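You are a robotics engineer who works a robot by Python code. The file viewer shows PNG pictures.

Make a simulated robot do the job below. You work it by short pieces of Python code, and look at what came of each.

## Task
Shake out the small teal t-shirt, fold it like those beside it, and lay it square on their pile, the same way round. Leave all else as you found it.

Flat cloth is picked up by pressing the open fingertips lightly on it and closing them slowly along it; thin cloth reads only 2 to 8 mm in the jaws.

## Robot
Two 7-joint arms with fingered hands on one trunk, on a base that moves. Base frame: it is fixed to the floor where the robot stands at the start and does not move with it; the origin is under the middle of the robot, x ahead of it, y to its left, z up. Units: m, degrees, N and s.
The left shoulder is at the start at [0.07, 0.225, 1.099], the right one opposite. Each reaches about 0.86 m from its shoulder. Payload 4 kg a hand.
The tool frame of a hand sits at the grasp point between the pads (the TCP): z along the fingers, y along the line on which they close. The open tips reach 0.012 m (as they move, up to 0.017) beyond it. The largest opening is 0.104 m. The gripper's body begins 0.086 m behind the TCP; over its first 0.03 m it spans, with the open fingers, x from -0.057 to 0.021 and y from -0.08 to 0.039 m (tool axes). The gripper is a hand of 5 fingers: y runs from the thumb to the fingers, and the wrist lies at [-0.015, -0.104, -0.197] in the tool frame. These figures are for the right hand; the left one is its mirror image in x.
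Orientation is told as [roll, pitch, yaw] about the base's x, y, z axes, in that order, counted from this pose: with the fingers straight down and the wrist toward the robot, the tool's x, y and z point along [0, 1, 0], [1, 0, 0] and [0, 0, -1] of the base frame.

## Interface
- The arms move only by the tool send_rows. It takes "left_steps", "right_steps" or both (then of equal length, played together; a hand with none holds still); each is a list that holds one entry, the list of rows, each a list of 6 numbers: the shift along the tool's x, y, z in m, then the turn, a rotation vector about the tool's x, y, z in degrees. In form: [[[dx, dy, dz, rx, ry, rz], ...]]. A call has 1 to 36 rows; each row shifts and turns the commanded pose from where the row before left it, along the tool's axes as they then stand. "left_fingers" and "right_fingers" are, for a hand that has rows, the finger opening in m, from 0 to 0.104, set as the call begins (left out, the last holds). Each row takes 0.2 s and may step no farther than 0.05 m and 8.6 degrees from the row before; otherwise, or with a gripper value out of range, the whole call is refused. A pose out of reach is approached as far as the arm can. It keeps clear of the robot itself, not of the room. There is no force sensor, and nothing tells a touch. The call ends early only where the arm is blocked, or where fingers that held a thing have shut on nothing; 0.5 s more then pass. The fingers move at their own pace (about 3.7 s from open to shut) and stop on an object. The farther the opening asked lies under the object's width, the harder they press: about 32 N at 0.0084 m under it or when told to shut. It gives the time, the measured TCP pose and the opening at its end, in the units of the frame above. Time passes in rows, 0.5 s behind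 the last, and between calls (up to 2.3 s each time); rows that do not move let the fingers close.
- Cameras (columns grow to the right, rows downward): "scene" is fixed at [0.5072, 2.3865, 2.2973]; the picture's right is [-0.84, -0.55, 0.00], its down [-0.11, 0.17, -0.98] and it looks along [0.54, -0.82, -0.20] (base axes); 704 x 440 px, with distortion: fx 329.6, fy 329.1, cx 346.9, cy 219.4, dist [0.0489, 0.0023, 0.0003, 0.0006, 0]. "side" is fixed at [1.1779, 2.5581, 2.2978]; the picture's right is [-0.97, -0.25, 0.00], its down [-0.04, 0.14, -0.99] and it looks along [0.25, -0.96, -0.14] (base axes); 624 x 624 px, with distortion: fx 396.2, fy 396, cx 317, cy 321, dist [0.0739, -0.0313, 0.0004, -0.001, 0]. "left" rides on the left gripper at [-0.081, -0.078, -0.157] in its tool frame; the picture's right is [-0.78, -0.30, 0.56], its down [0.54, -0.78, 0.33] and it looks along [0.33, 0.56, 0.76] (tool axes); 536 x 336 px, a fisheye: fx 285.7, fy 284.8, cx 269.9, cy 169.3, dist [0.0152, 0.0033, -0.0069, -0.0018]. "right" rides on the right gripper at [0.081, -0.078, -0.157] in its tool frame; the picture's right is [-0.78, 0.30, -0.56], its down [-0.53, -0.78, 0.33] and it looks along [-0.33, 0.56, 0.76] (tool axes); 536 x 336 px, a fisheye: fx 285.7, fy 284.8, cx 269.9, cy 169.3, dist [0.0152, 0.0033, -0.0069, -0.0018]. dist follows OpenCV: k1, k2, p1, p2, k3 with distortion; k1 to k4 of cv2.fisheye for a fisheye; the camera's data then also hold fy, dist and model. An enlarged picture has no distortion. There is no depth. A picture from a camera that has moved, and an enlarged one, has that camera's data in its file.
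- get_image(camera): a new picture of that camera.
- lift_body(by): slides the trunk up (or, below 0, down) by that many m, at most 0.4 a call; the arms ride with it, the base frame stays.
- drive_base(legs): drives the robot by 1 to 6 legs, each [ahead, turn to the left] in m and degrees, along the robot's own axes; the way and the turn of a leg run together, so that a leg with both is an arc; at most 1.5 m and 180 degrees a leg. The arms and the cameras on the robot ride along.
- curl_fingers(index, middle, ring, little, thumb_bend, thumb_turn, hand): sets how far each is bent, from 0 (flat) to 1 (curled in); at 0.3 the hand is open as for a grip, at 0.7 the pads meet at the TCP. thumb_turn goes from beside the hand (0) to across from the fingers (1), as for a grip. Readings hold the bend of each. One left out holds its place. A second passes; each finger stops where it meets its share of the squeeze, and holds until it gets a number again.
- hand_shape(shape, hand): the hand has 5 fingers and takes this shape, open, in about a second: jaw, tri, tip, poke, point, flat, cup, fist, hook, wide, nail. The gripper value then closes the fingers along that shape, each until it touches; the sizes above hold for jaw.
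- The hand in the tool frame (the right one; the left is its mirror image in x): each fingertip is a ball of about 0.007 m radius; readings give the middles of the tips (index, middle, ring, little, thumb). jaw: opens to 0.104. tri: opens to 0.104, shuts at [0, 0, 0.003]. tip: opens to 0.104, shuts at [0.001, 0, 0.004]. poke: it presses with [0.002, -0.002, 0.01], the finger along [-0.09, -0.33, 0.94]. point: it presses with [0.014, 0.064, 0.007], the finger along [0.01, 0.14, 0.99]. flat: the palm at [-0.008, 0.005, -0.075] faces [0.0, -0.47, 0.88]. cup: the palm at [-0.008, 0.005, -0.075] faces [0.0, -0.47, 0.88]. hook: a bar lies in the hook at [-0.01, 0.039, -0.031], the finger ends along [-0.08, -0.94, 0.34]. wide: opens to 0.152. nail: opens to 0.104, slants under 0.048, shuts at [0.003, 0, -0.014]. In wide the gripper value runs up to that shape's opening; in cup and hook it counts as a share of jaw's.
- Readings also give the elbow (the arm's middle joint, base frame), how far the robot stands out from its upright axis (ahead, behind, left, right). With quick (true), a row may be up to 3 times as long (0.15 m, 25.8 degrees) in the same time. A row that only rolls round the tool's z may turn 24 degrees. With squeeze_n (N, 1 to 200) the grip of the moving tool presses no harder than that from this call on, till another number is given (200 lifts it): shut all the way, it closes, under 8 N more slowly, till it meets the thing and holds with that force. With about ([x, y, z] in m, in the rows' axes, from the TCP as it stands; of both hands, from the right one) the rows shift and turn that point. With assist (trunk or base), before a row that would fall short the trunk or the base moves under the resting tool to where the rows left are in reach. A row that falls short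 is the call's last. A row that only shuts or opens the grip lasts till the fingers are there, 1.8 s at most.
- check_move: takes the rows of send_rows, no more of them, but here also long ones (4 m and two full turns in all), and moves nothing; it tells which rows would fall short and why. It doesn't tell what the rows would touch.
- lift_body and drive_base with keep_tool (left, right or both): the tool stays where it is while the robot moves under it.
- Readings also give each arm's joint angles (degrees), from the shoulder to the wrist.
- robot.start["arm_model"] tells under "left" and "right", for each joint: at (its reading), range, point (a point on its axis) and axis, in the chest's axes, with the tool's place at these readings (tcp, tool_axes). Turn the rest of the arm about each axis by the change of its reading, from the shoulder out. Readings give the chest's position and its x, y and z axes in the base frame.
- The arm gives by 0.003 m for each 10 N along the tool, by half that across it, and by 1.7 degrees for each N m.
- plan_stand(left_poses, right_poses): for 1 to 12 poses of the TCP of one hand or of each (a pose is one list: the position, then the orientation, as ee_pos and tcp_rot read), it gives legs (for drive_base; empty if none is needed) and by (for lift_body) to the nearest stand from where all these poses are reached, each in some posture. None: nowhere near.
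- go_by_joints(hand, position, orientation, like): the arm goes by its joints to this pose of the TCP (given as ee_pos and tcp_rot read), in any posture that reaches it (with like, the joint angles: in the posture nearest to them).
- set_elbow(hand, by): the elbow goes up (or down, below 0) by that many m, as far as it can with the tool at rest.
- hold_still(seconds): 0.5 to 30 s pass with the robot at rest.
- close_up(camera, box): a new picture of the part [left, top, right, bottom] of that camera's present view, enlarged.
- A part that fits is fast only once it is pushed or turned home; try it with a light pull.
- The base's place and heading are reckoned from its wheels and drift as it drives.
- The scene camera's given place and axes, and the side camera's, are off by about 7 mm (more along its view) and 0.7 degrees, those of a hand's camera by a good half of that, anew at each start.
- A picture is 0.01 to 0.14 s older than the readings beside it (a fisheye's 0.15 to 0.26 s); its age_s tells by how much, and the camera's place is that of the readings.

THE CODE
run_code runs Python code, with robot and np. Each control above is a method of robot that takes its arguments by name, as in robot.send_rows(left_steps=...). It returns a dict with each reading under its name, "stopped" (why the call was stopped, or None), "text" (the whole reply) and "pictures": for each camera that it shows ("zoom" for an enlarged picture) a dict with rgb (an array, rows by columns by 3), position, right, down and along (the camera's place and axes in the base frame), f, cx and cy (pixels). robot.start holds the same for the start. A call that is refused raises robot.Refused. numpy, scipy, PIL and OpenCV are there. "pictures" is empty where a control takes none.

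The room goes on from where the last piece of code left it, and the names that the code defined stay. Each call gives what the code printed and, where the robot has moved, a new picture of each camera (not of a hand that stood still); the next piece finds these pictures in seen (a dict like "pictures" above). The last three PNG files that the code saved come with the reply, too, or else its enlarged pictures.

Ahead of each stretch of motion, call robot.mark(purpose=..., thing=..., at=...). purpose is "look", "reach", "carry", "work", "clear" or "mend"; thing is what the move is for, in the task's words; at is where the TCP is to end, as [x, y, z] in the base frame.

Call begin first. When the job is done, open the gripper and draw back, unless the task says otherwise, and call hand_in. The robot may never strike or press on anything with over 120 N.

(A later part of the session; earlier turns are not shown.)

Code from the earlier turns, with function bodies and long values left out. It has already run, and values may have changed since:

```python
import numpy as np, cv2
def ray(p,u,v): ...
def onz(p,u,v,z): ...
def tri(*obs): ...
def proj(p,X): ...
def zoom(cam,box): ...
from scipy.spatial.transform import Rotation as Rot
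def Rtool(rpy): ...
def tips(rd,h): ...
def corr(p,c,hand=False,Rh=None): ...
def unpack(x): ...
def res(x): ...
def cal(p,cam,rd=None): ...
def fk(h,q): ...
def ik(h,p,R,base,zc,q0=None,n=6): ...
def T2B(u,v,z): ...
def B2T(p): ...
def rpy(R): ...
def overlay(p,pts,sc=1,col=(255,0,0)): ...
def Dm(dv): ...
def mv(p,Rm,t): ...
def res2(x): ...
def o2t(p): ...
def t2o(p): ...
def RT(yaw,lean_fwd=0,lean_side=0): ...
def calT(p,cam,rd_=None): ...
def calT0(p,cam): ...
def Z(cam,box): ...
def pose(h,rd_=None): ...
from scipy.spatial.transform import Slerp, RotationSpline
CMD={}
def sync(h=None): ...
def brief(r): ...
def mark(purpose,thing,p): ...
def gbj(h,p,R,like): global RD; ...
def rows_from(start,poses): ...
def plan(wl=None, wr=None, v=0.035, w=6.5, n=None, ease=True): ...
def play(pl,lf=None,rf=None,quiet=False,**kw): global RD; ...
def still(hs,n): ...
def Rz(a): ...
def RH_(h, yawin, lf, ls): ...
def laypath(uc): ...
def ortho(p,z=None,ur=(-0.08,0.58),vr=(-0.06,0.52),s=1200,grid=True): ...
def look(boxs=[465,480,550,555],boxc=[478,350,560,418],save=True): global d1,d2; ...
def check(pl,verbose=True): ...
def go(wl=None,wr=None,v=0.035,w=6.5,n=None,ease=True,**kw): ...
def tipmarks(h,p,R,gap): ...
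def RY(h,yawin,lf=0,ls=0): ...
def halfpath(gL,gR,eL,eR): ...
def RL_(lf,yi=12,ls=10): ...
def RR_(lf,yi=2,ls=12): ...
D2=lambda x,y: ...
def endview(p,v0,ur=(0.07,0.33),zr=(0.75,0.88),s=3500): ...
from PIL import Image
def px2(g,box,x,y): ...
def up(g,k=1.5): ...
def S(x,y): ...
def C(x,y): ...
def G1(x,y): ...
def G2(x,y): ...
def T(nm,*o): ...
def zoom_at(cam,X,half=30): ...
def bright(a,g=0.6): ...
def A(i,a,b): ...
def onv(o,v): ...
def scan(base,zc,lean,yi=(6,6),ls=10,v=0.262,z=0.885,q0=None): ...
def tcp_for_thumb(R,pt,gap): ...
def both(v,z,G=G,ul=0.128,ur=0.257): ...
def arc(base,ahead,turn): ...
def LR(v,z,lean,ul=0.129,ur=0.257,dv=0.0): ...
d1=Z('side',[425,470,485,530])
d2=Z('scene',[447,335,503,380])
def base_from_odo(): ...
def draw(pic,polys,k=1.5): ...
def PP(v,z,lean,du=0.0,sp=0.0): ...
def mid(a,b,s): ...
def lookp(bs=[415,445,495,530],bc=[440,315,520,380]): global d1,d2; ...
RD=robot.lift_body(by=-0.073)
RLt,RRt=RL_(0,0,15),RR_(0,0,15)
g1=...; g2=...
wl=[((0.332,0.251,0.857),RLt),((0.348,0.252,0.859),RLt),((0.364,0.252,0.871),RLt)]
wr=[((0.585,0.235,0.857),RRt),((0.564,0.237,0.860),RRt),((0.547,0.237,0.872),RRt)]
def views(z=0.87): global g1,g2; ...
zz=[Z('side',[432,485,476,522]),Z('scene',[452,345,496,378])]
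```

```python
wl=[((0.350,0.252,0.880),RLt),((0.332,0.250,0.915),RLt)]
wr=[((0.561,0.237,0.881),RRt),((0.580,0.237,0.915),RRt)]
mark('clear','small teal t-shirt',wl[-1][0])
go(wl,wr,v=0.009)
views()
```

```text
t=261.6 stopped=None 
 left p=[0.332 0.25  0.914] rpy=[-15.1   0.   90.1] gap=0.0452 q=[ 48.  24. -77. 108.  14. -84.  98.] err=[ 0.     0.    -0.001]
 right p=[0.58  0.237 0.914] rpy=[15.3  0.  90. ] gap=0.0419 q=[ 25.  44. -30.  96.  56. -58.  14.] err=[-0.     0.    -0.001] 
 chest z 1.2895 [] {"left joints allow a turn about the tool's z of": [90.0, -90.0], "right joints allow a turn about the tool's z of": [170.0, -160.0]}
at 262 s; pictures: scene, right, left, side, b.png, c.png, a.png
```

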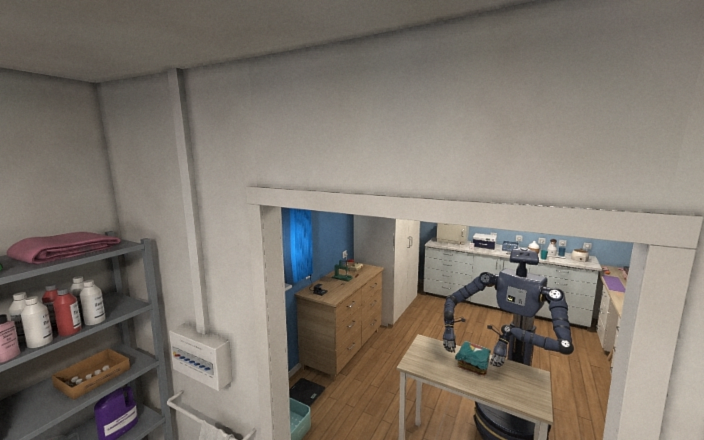

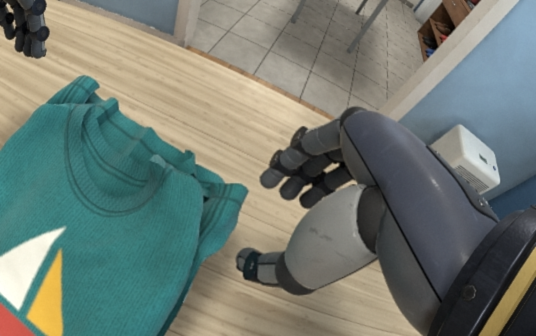

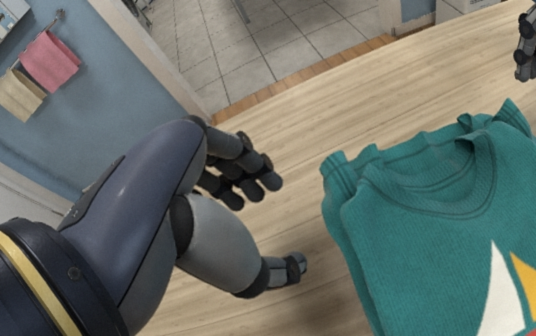

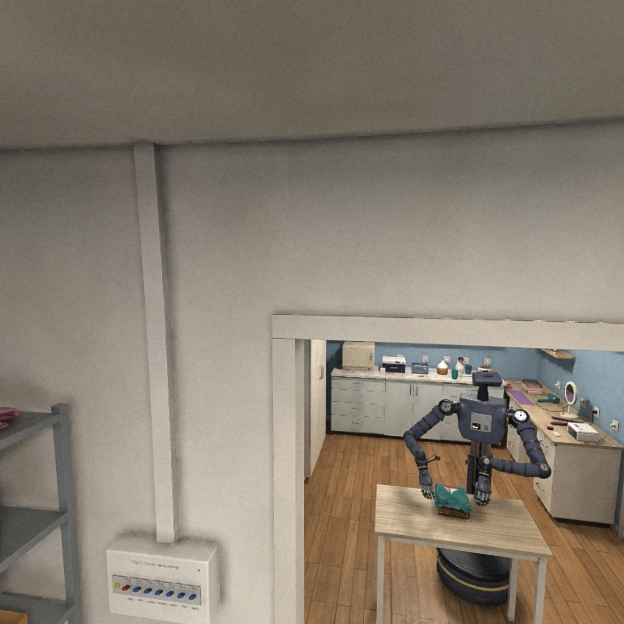

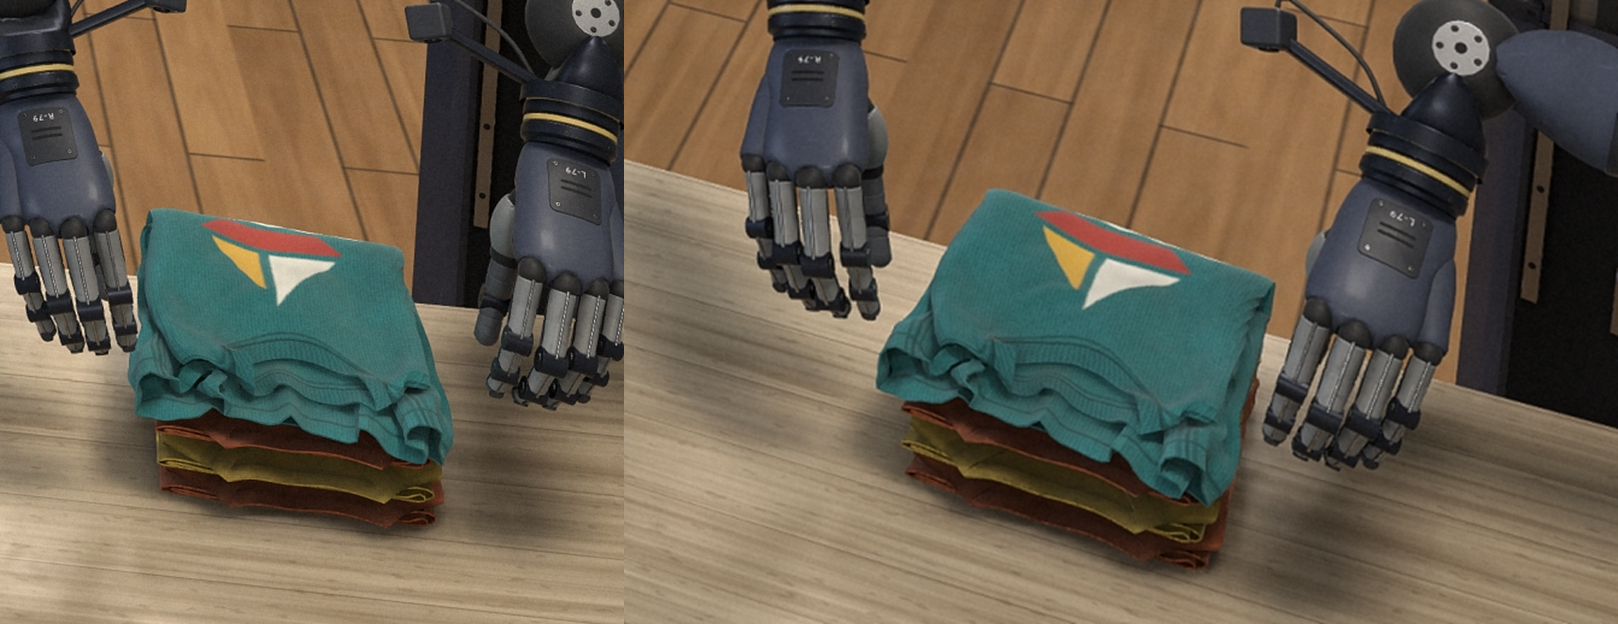

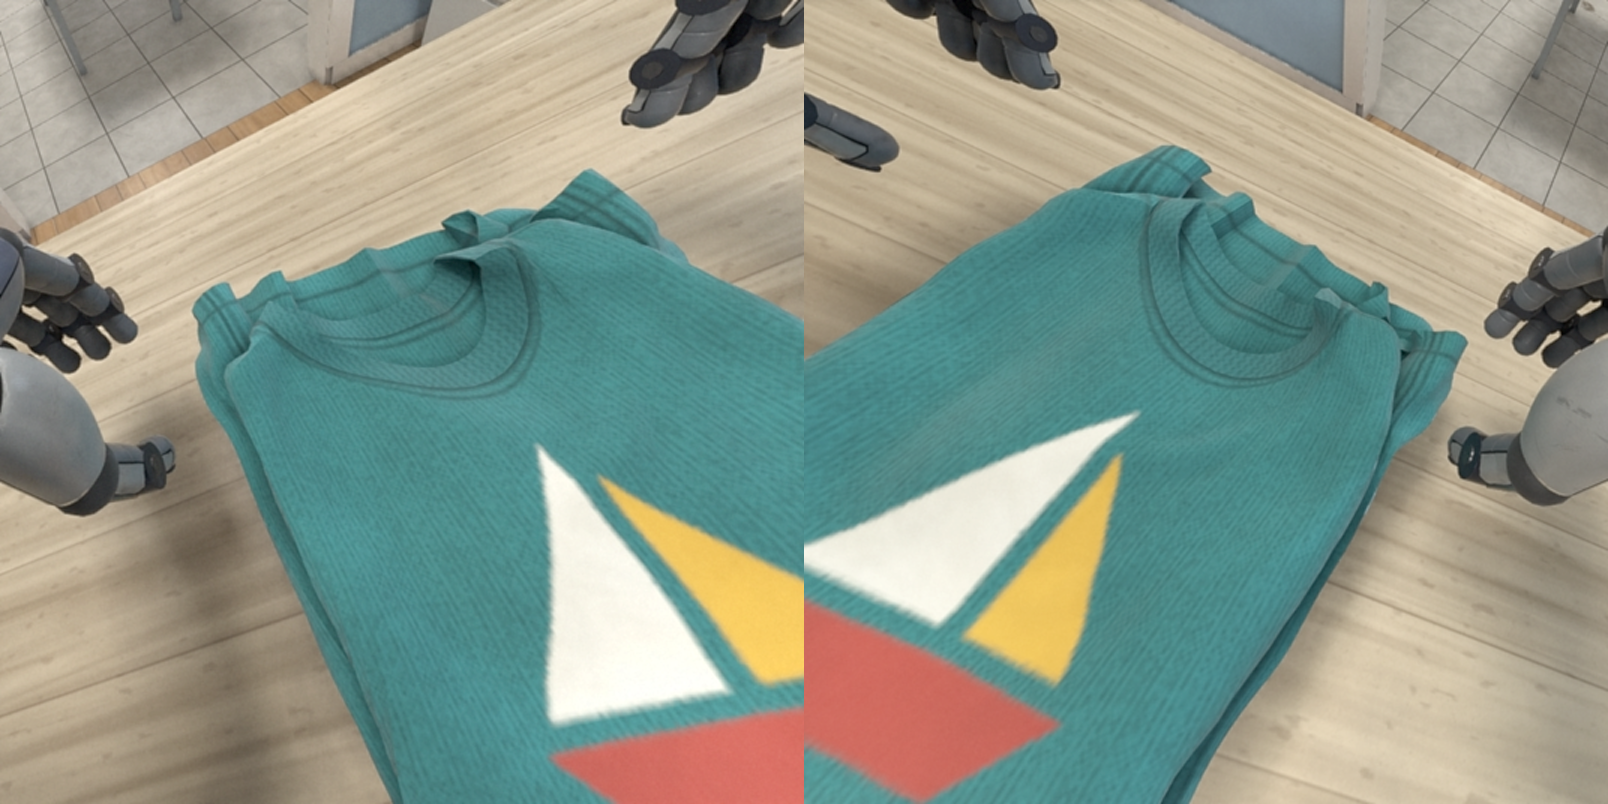

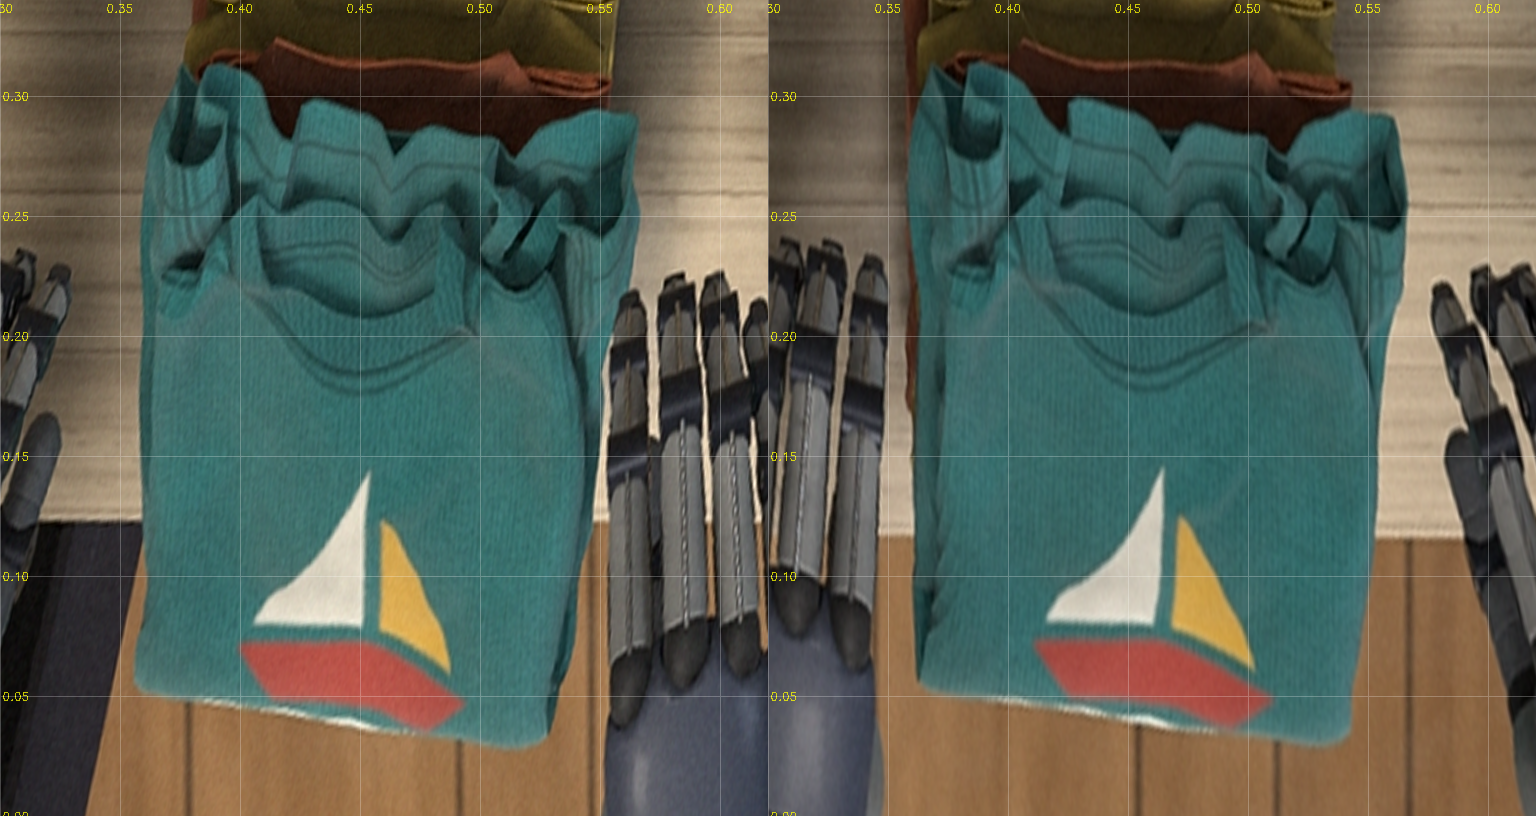

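```python
from scipy import ndimage as ndi
def sweep(pa,pb,ur=(0.33,0.59),vr=(0.04,0.32),s=1500,zs_=np.arange(0.84,0.925,0.0015),win=15):
    best=None
    def f(im):
        g=im.astype(np.float32).mean(2); return g-ndi.gaussian_filter(g,5)
    sc=[]
    for z in zs_:
        a=ortho(pa,z,ur,vr,s,False); b=ortho(pb,z,ur,vr,s,False); ok=(a.sum(2)>0)&(b.sum(2)>0)
        a,b=f(a),f(b); G=lambda x:ndi.gaussian_filter(x,win/2)
        n=G(a*b)/np.sqrt(G(a*a)*G(b*b)+1e-3); n[~ndi.binary_erosion(ok,iterations=8)]=-1; sc.append(n)
    sc=np.array(sc); return zs_[sc.argmax(0)],sc.max(0)
ga=Z('left',[300,130,536,336]); gb=Z('right',[0,110,250,336])
H,Q=sweep(ga,gb)
print('u    ',np.arange(0.37,0.55,0.02))
for v in np.arange(0.29,0.07,-0.02):
    print('%.2f'%v,' '.join(('%.3f'%H[int((0.32-v)*1500),int((u-0.33)*1500)] if Q[int((0.32-v)*1500),int((u-0.33)*1500)]>0.45 else '  -  ') for u in np.arange(0.37,0.55,0.02)))
for nm,s,c in [('sail top',(277,307),(1084,309)),('sail L',(336,263),(1179,280)),('hull R',(202,224),(1035,213)),('hull L',(342,255),(1191,273)),('yellow R',(213,235),(1043,226)),('fold L',(402,250),(1274,281)),('fold R',(150,211),(988,190)),('R loop top',(133,372),(881,350)),('R loop bot',(136,414),(877,387)),('L loop',(438,465),(1208,503)),('pile neck L',(385,467),(1144,497)),('pile neck R',(223,446),(960,443))]:
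    T(nm,S(*s),C(*c))
```

```text
u     [0.37 0.39 0.41 0.43 0.45 0.47 0.49 0.51 0.53 0.55]
0.29   -     -     -     -     -     -     -     -     -     -  
0.27 0.883   -     -     -     -     -     -     -     -     -  
0.25   -     -     -     -     -     -     -     -     -     -  
0.23   -     -     -     -     -     -     -     -     -     -  
0.21   -     -     -     -     -     -   0.882   -     -     -  
0.19   -     -     -     -     -     -     -     -     -     -  
0.17   -     -     -     -   0.895 0.894   -     -     -     -  
0.15   -     -     -   0.897 0.897 0.894   -     -     -     -  
0.13   -     -     -   0.894 0.894 0.892   -     -     -     -  
0.11   -     -     -   0.879 0.889 0.889   -     -     -     -  
0.09   -     -     -   0.850 0.843 0.841   -     -     -     -  
sail top [0.46  0.176 0.888] 0.0004
sail L [0.412 0.12  0.892] 0.0001
hull R [0.502 0.108 0.905] 0.0003
hull L [0.406 0.11  0.893] 0.0
yellow R [0.495 0.116 0.902] 0.0002
fold L [0.36  0.082 0.885] 0.0003
fold R [0.535 0.085 0.899] 0.0001
R loop top [0.564 0.261 0.879] 0.0021
R loop bot [0.563 0.274 0.859] 0.0
L loop [0.37  0.28  0.849] 0.0005
pile neck L [0.405 0.287 0.847] 0.0006
pile neck R [0.509 0.295 0.854] 0.0018
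at 262 s; pictures: 527_zoom.png, 528_zoom.png
```

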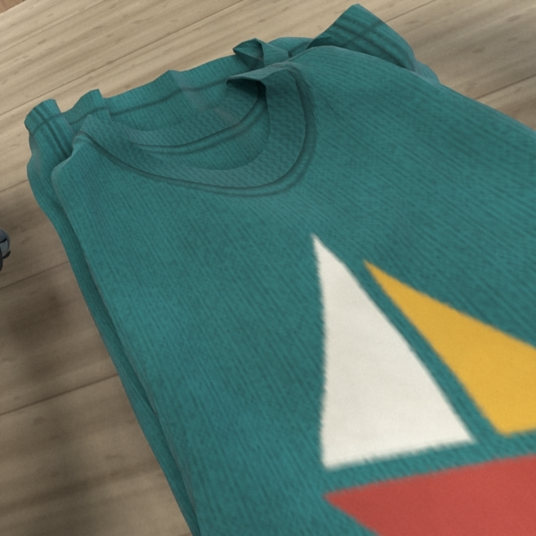

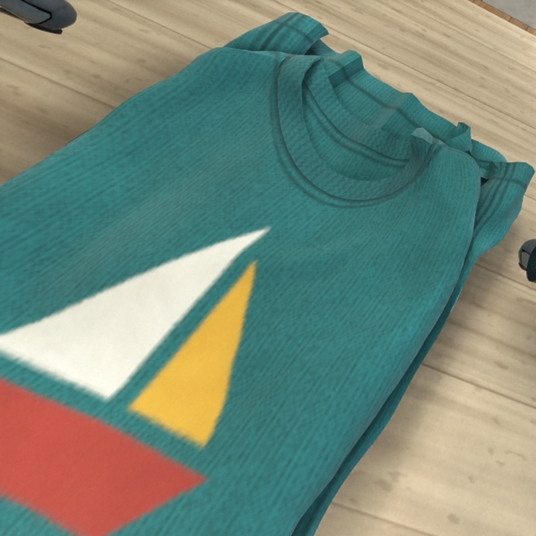

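```python
Rf=Rot.from_euler('z',-2,degrees=True).as_matrix()@RH_('left',86,0,28)
PALM=np.array([0.008,0.005,-0.075])
def flat(u,v,z,R=Rf): return (np.array([u,v,z])-R@PALM,R)
Rp=RR_(-22,0,25); TIP=np.array([0.014,0.063,0.0])
def pt(u,v,z,R=Rp): return (np.array([u,v,z])-R@TIP,R)
print('palm normal',Rf@np.array([0,-0.47,0.88]),'fingers',Rf@np.array([0,0.88,0.47]),'x',Rf[:,0], flat(0.41,0.11,0.93)[0], pt(0.585,0.266,0.846)[0])
Rm_=Slerp([0,1],Rot.from_matrix([CMD['left'][1],Rf]))(0.5).as_matrix()
wl=[((0.385,0.175,0.925),Rm_),flat(0.408,0.108,0.935),flat(0.408,0.108,0.872)]
wr=[pt(0.595,0.28,0.895,RR_(-10,0,20)),pt(0.592,0.268,0.86),pt(0.585,0.266,0.846)]
pl=plan(wl,wr,v=0.025,w=7.5); print(len(pl['left']))
if check(pl):
    mark('work','small teal t-shirt',wl[-1][0])
    RD=robot.hand_shape(shape='flat',hand='left'); RD=robot.hand_shape(shape='point',hand='right')
    print(RD['left_fingertips'],RD['right_fingertips'])
    print((wl[-1][0]+(Rf@np.array(RD['left_fingertips']).T).T).round(3))
    x=pt(0.522,0.266,0.868); print((x[0]+(Rp@np.array(RD['right_fingertips']).T).T).round(3))
```

```text
palm normal [-0.002 -0.033 -0.997] fingers [ 0.997  0.027 -0.003] x [-0.027  0.999 -0.033] [0.441 0.101 0.862] [0.598 0.205 0.864]
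16
check 16 every row is in reach
[[-0.0123, 0.0963, -0.0235], [0.011, 0.1056, -0.0189], [0.0328, 0.0968, -0.0241], [0.0542, 0.0761, -0.0362], [-0.0427, 0.0556, -0.0464]] [[0.0138, 0.0653, -0.0023], [-0.0095, -0.0077, -0.0526], [-0.0262, -0.01, -0.0589], [-0.0376, -0.0108, -0.0603], [0.0173, 0.0331, -0.0255]]
[[0.513 0.09  0.87 ]
 [0.523 0.114 0.869]
 [0.512 0.136 0.869]
 [0.488 0.156 0.87 ]
 [0.467 0.059 0.872]]
[[0.523 0.269 0.869]
 [0.566 0.215 0.929]
 [0.583 0.212 0.929]
 [0.594 0.21  0.926]
 [0.53  0.247 0.902]]
at 264 s; pictures: scene, right, left, side
```

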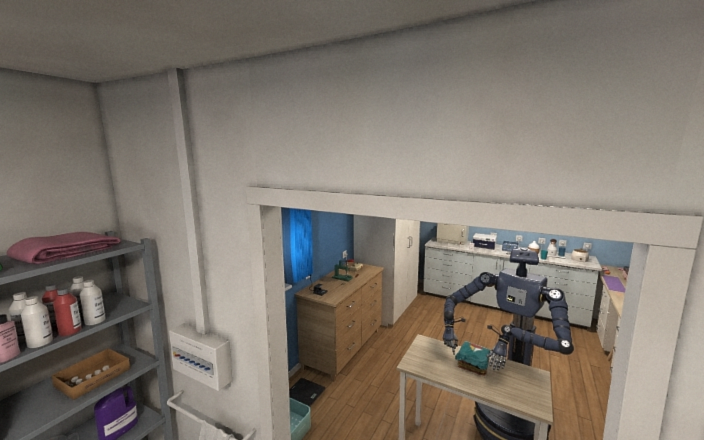

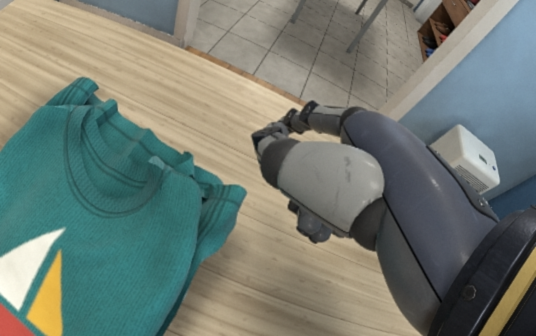

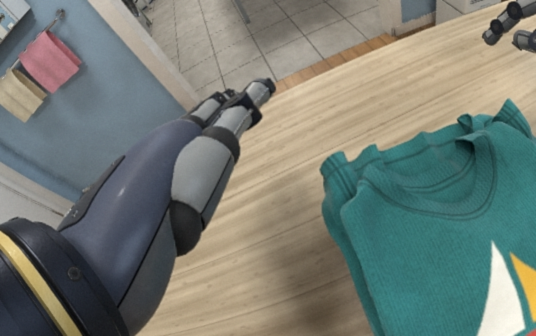

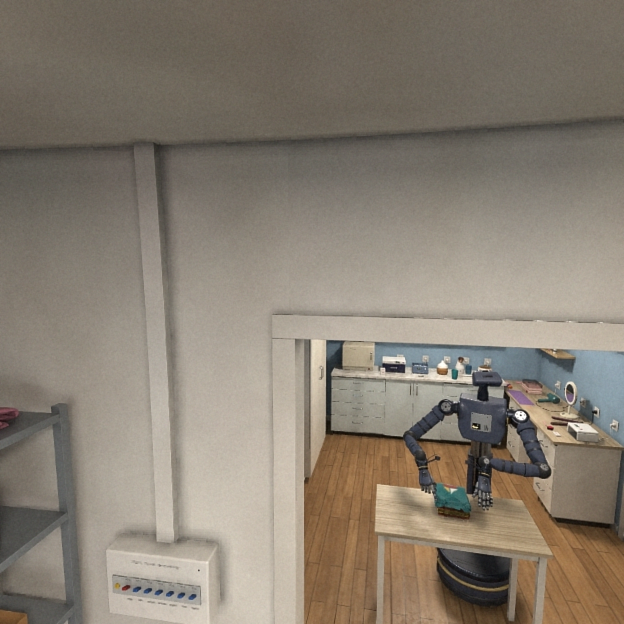

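```python
wl=[((0.385,0.175,0.93),Rm_),flat(0.410,0.114,0.932),flat(0.410,0.114,0.880)]
pl=plan(wl,wr,v=0.02,w=7.5); print(len(pl['left']))
if check(pl):
    mark('work','small teal t-shirt',wl[-1][0]); play(pl)
    views()
```

```text
16
check 16 every row is in reach
t=268.0 stopped=None 
 left p=[0.441 0.105 0.814] rpy=[ -2.2 -28.4   2.4] gap=0.0000 q=[ 45.  21. -98.  88. -10.  -6.  60.] err=[ 0.    -0.     0.003]
 right p=[0.597 0.205 0.863] rpy=[25.1 22.  90.4] gap=0.0000 q=[ 32.  40. -33.  76.  69. -73.   9.] err=[-0.    -0.001 -0.001] 
 chest z 1.2898 [] {"left joints allow a turn about the tool's z of": [170.0, -100.0], "right joints allow a turn about the tool's z of": [130.0, -60.0]}
at 269 s; pictures: scene, right, left, side, b.png, c.png, a.png
```

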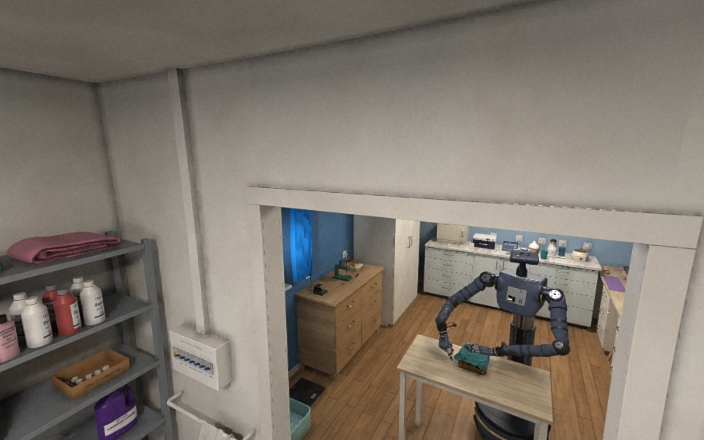

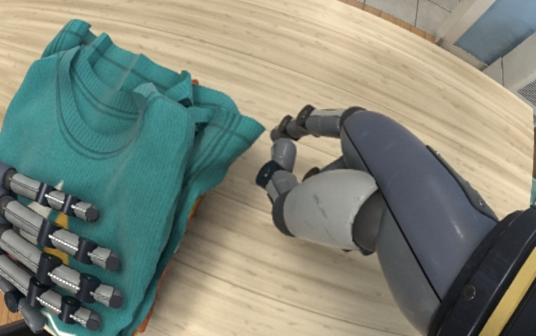

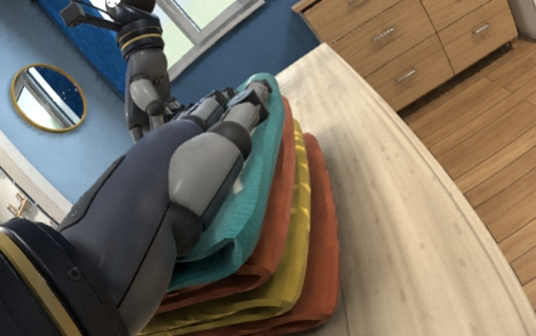

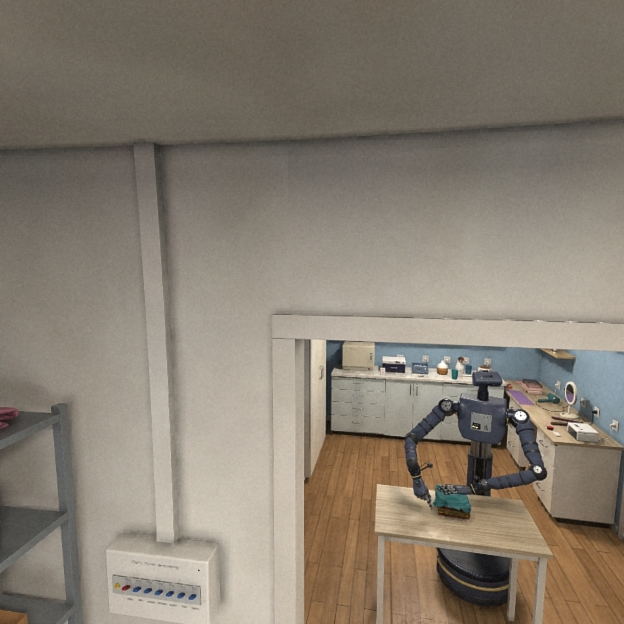

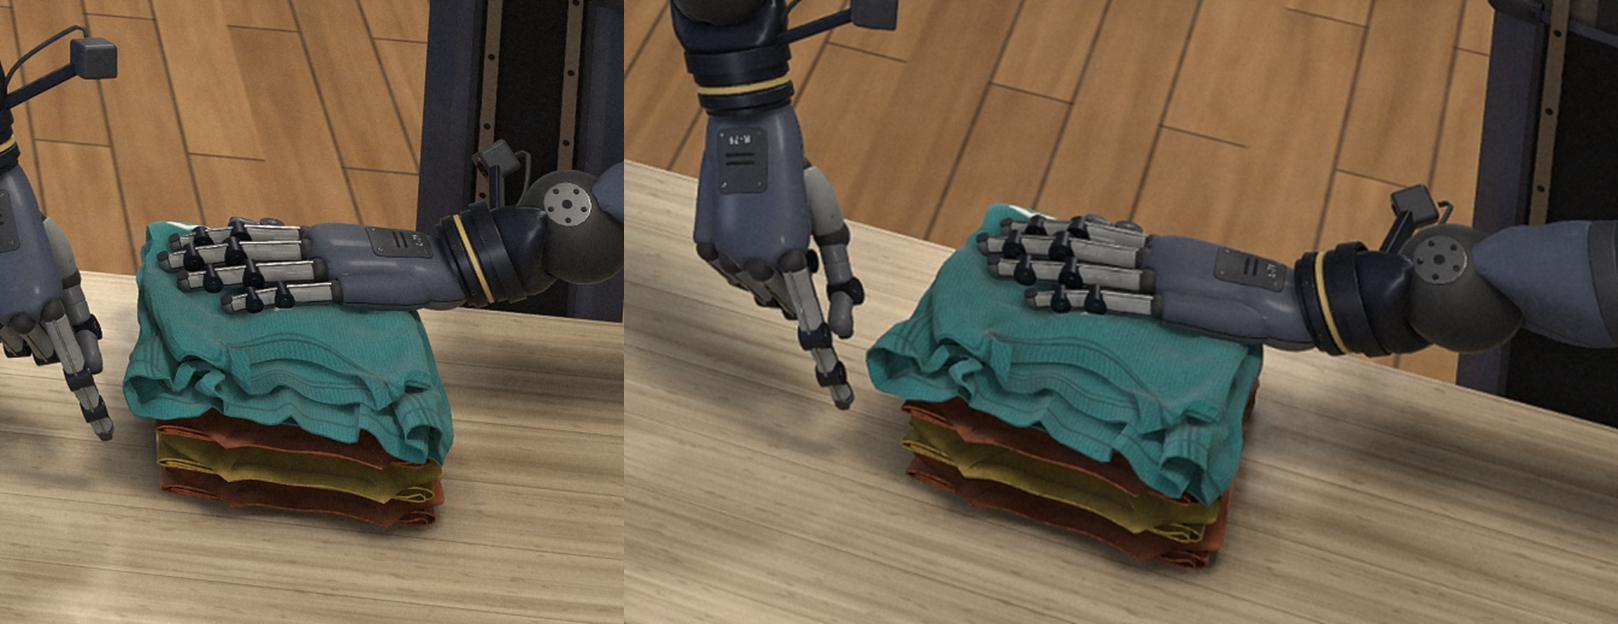

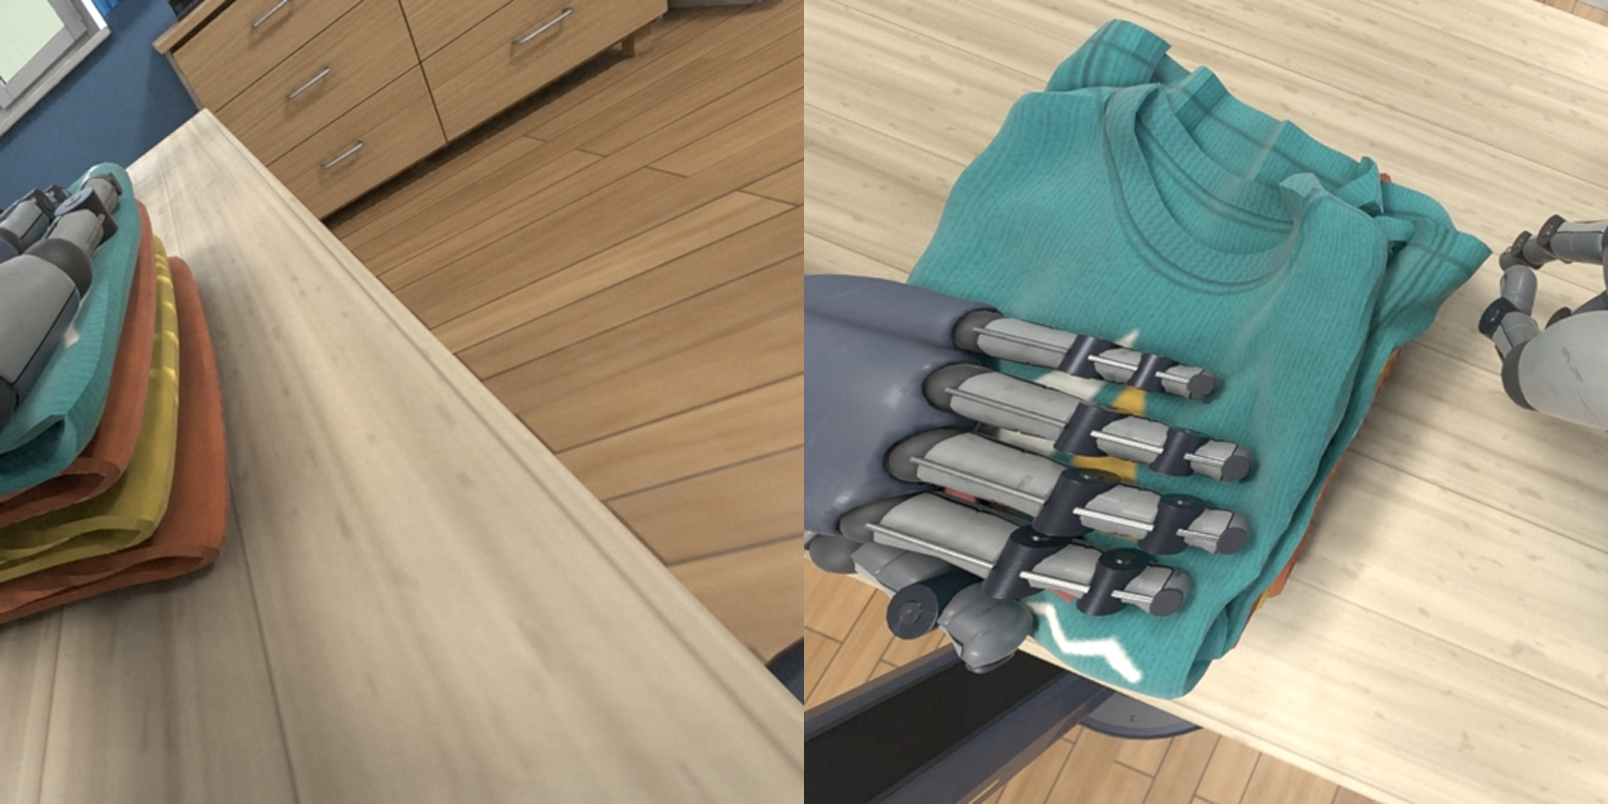

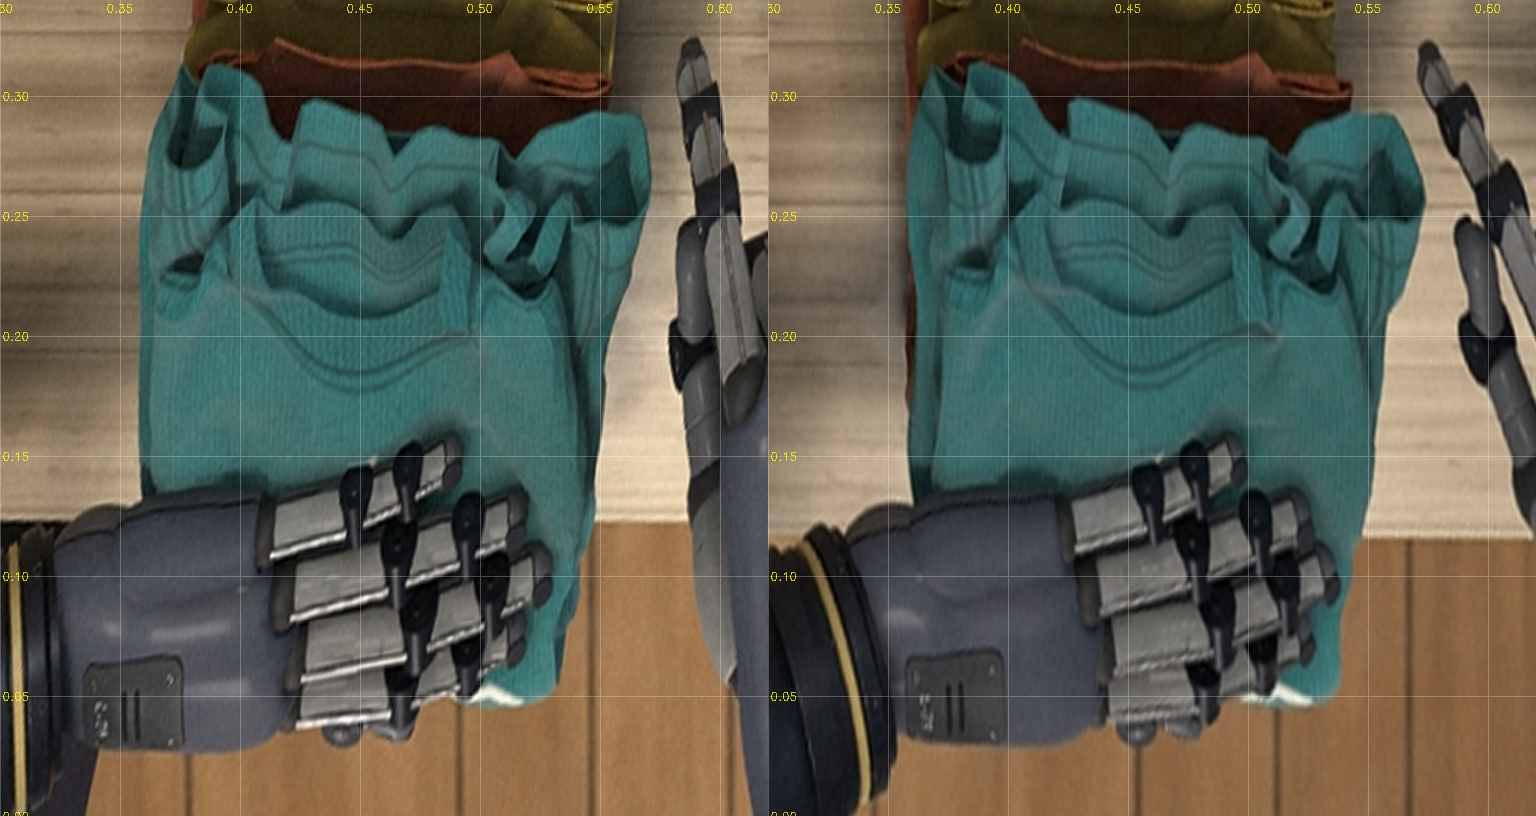

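```python
T('idx',S(105,433),C(843,400)); T('loop end',S(123,381),C(867,354)); T('loop bot',S(130,414),C(877,390))
wr=[pt(0.564,0.258,0.847),pt(0.556,0.257,0.863),pt(0.541,0.260,0.872),pt(0.521,0.263,0.873)]
mark('work','small teal t-shirt',wr[-1][0])
go(None,wr,v=0.009)
views()
```

```text
idx [0.583 0.275 0.844] 0.0002
loop end [0.571 0.267 0.877] 0.0012
loop bot [0.565 0.262 0.85 ] 0.0009
t=271.4 stopped=None 
 left p=[0.441 0.104 0.814] rpy=[ -2.1 -28.5   2.3] gap=0.0959 q=[ 44.  21. -97.  88. -10.  -6.  60.] err=[ 0.    -0.     0.003]
 right p=[0.533 0.201 0.89 ] rpy=[25.1 22.  90.4] gap=0.0000 q=[ 31.  39. -35.  89.  65. -76.  21.] err=[-0.    -0.001 -0.001] 
 chest z 1.2898 [] {"right joints allow a turn about the tool's z of": [140.0, -90.0]}
at 272 s; pictures: scene, right, left, side, b.png, c.png, a.png
```

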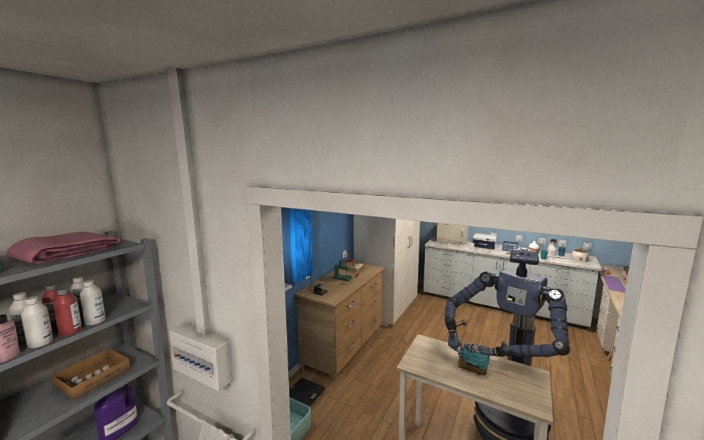

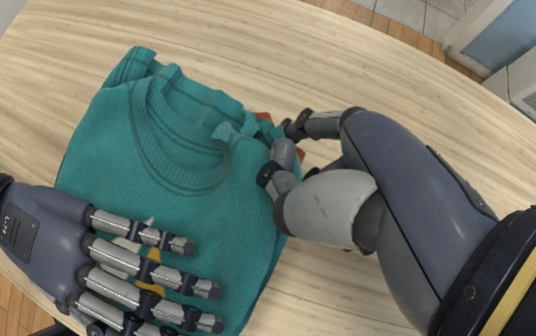

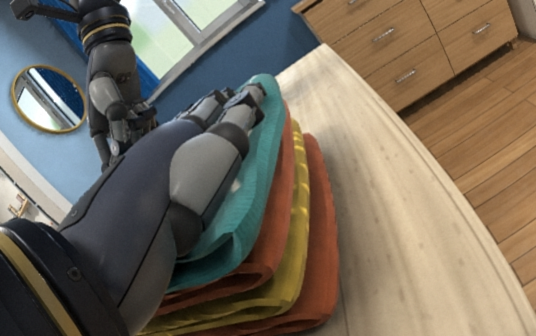

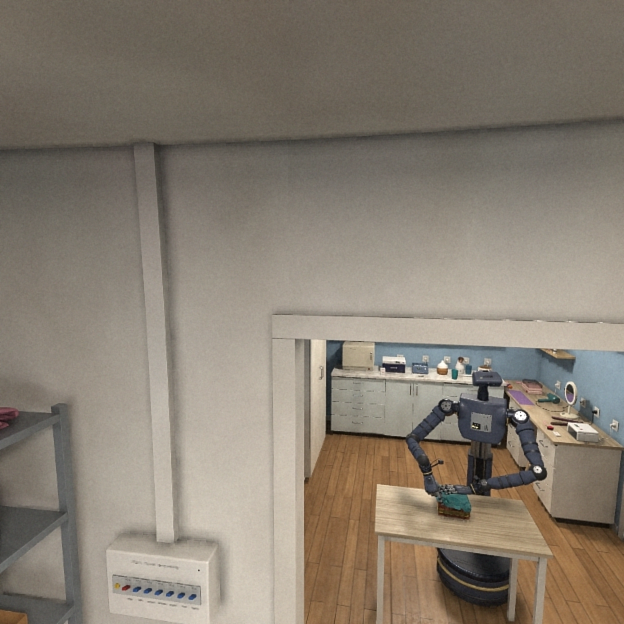

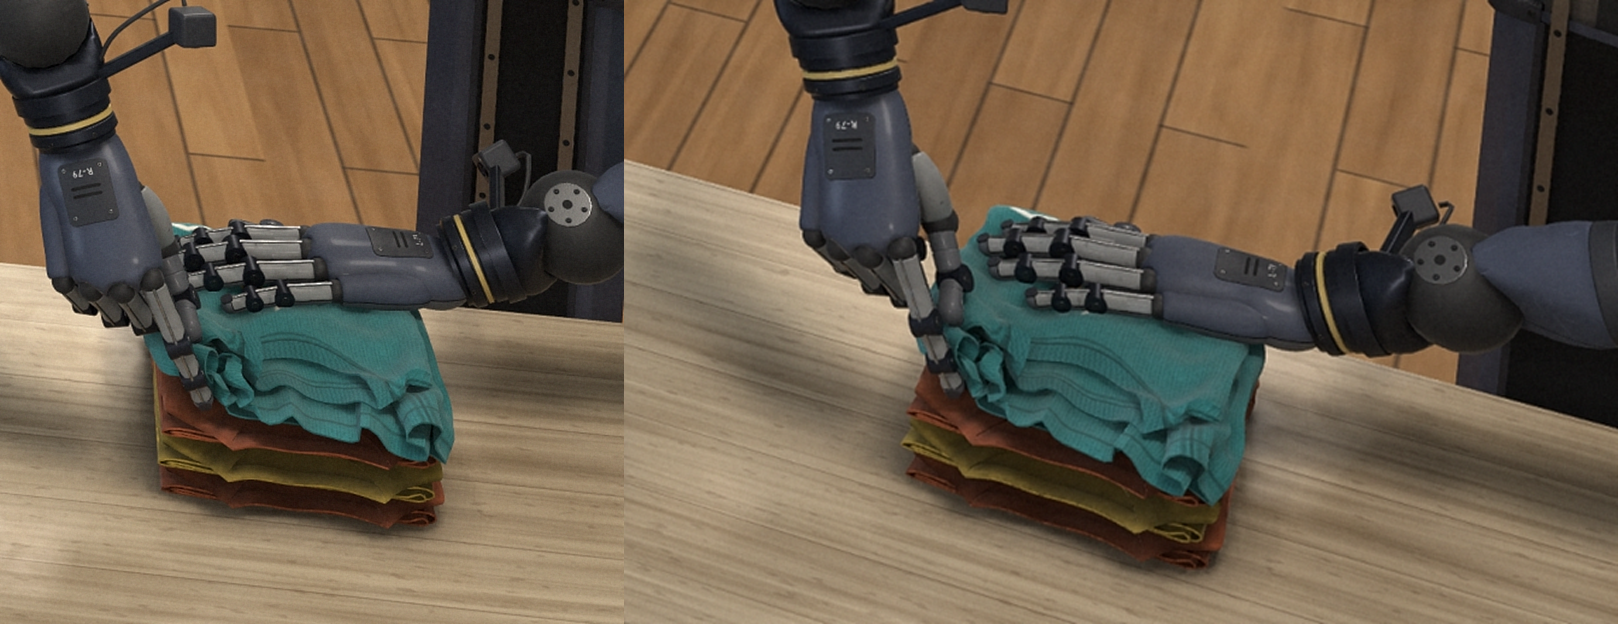

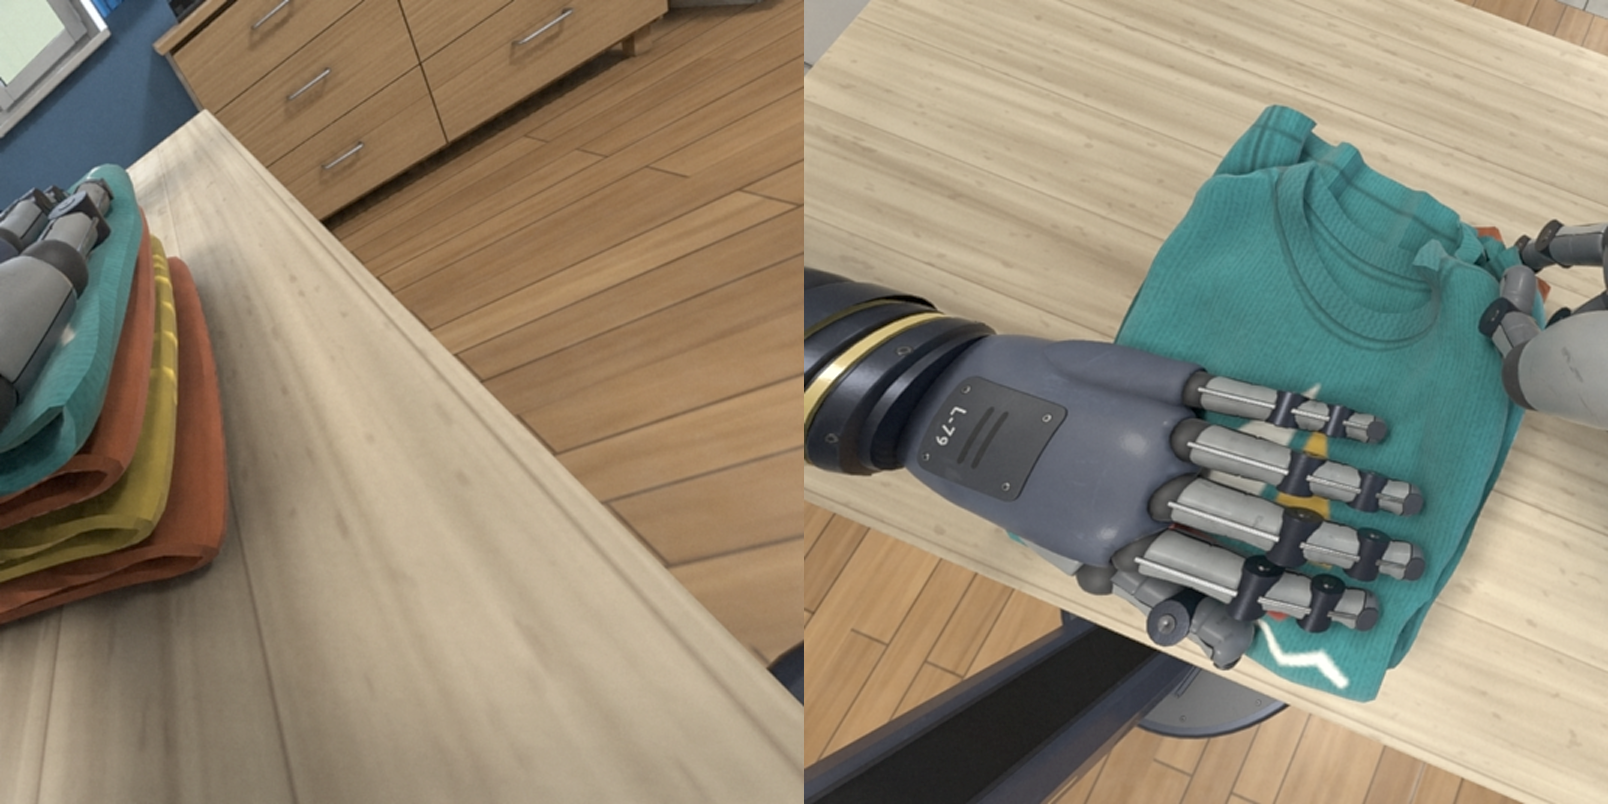

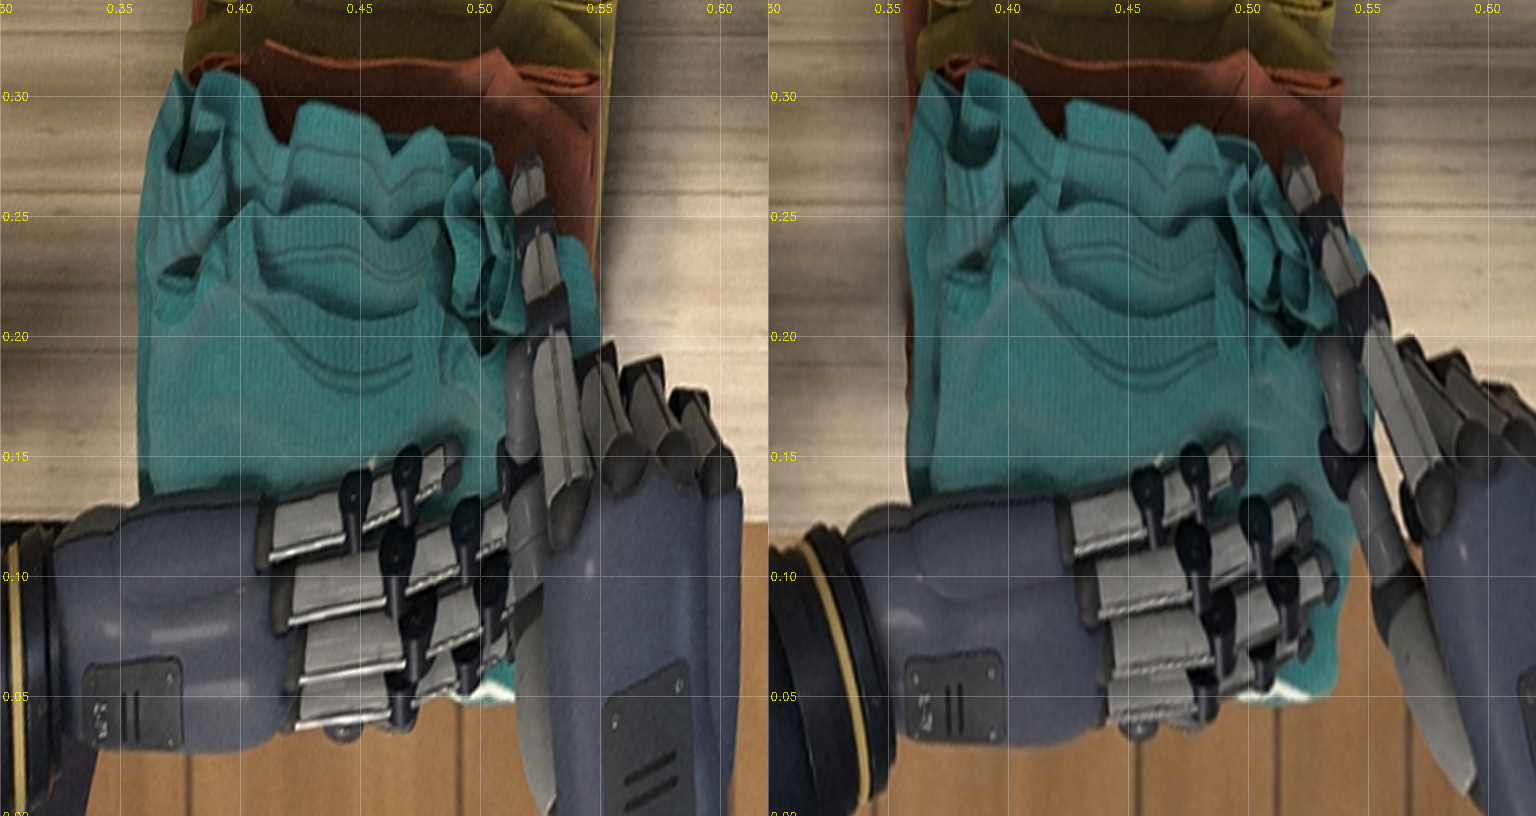

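```python
wr=[pt(0.538,0.272,0.877),pt(0.565,0.28,0.895),pt(0.61,0.27,0.94)]
wl=[flat(0.410,0.114,0.881),flat(0.410,0.114,0.905),flat(0.395,0.11,0.955)]
mark('clear','small teal t-shirt',wl[-1][0])
go(wl,wr,v=0.012)
views()
```

```text
t=274.5 stopped=None 
 left p=[0.425 0.101 0.886] rpy=[ -2.1 -27.9   2.5] gap=0.0959 q=[  56.   26. -104.  104.   -5.  -15.   64.] err=[-0.001  0.    -0.001]
 right p=[0.623 0.209 0.957] rpy=[25.1 22.  90.4] gap=0.0000 q=[ 39.  44. -30.  81.  73. -84.  12.] err=[ 0.001 -0.    -0.001] 
 chest z 1.2903 [] {"left joints allow a turn about the tool's z of": [170.0, -120.0], "right joints allow a turn about the tool's z of": [130.0, -80.0]}
at 275 s; pictures: scene, right, left, side, b.png, c.png, a.png
```

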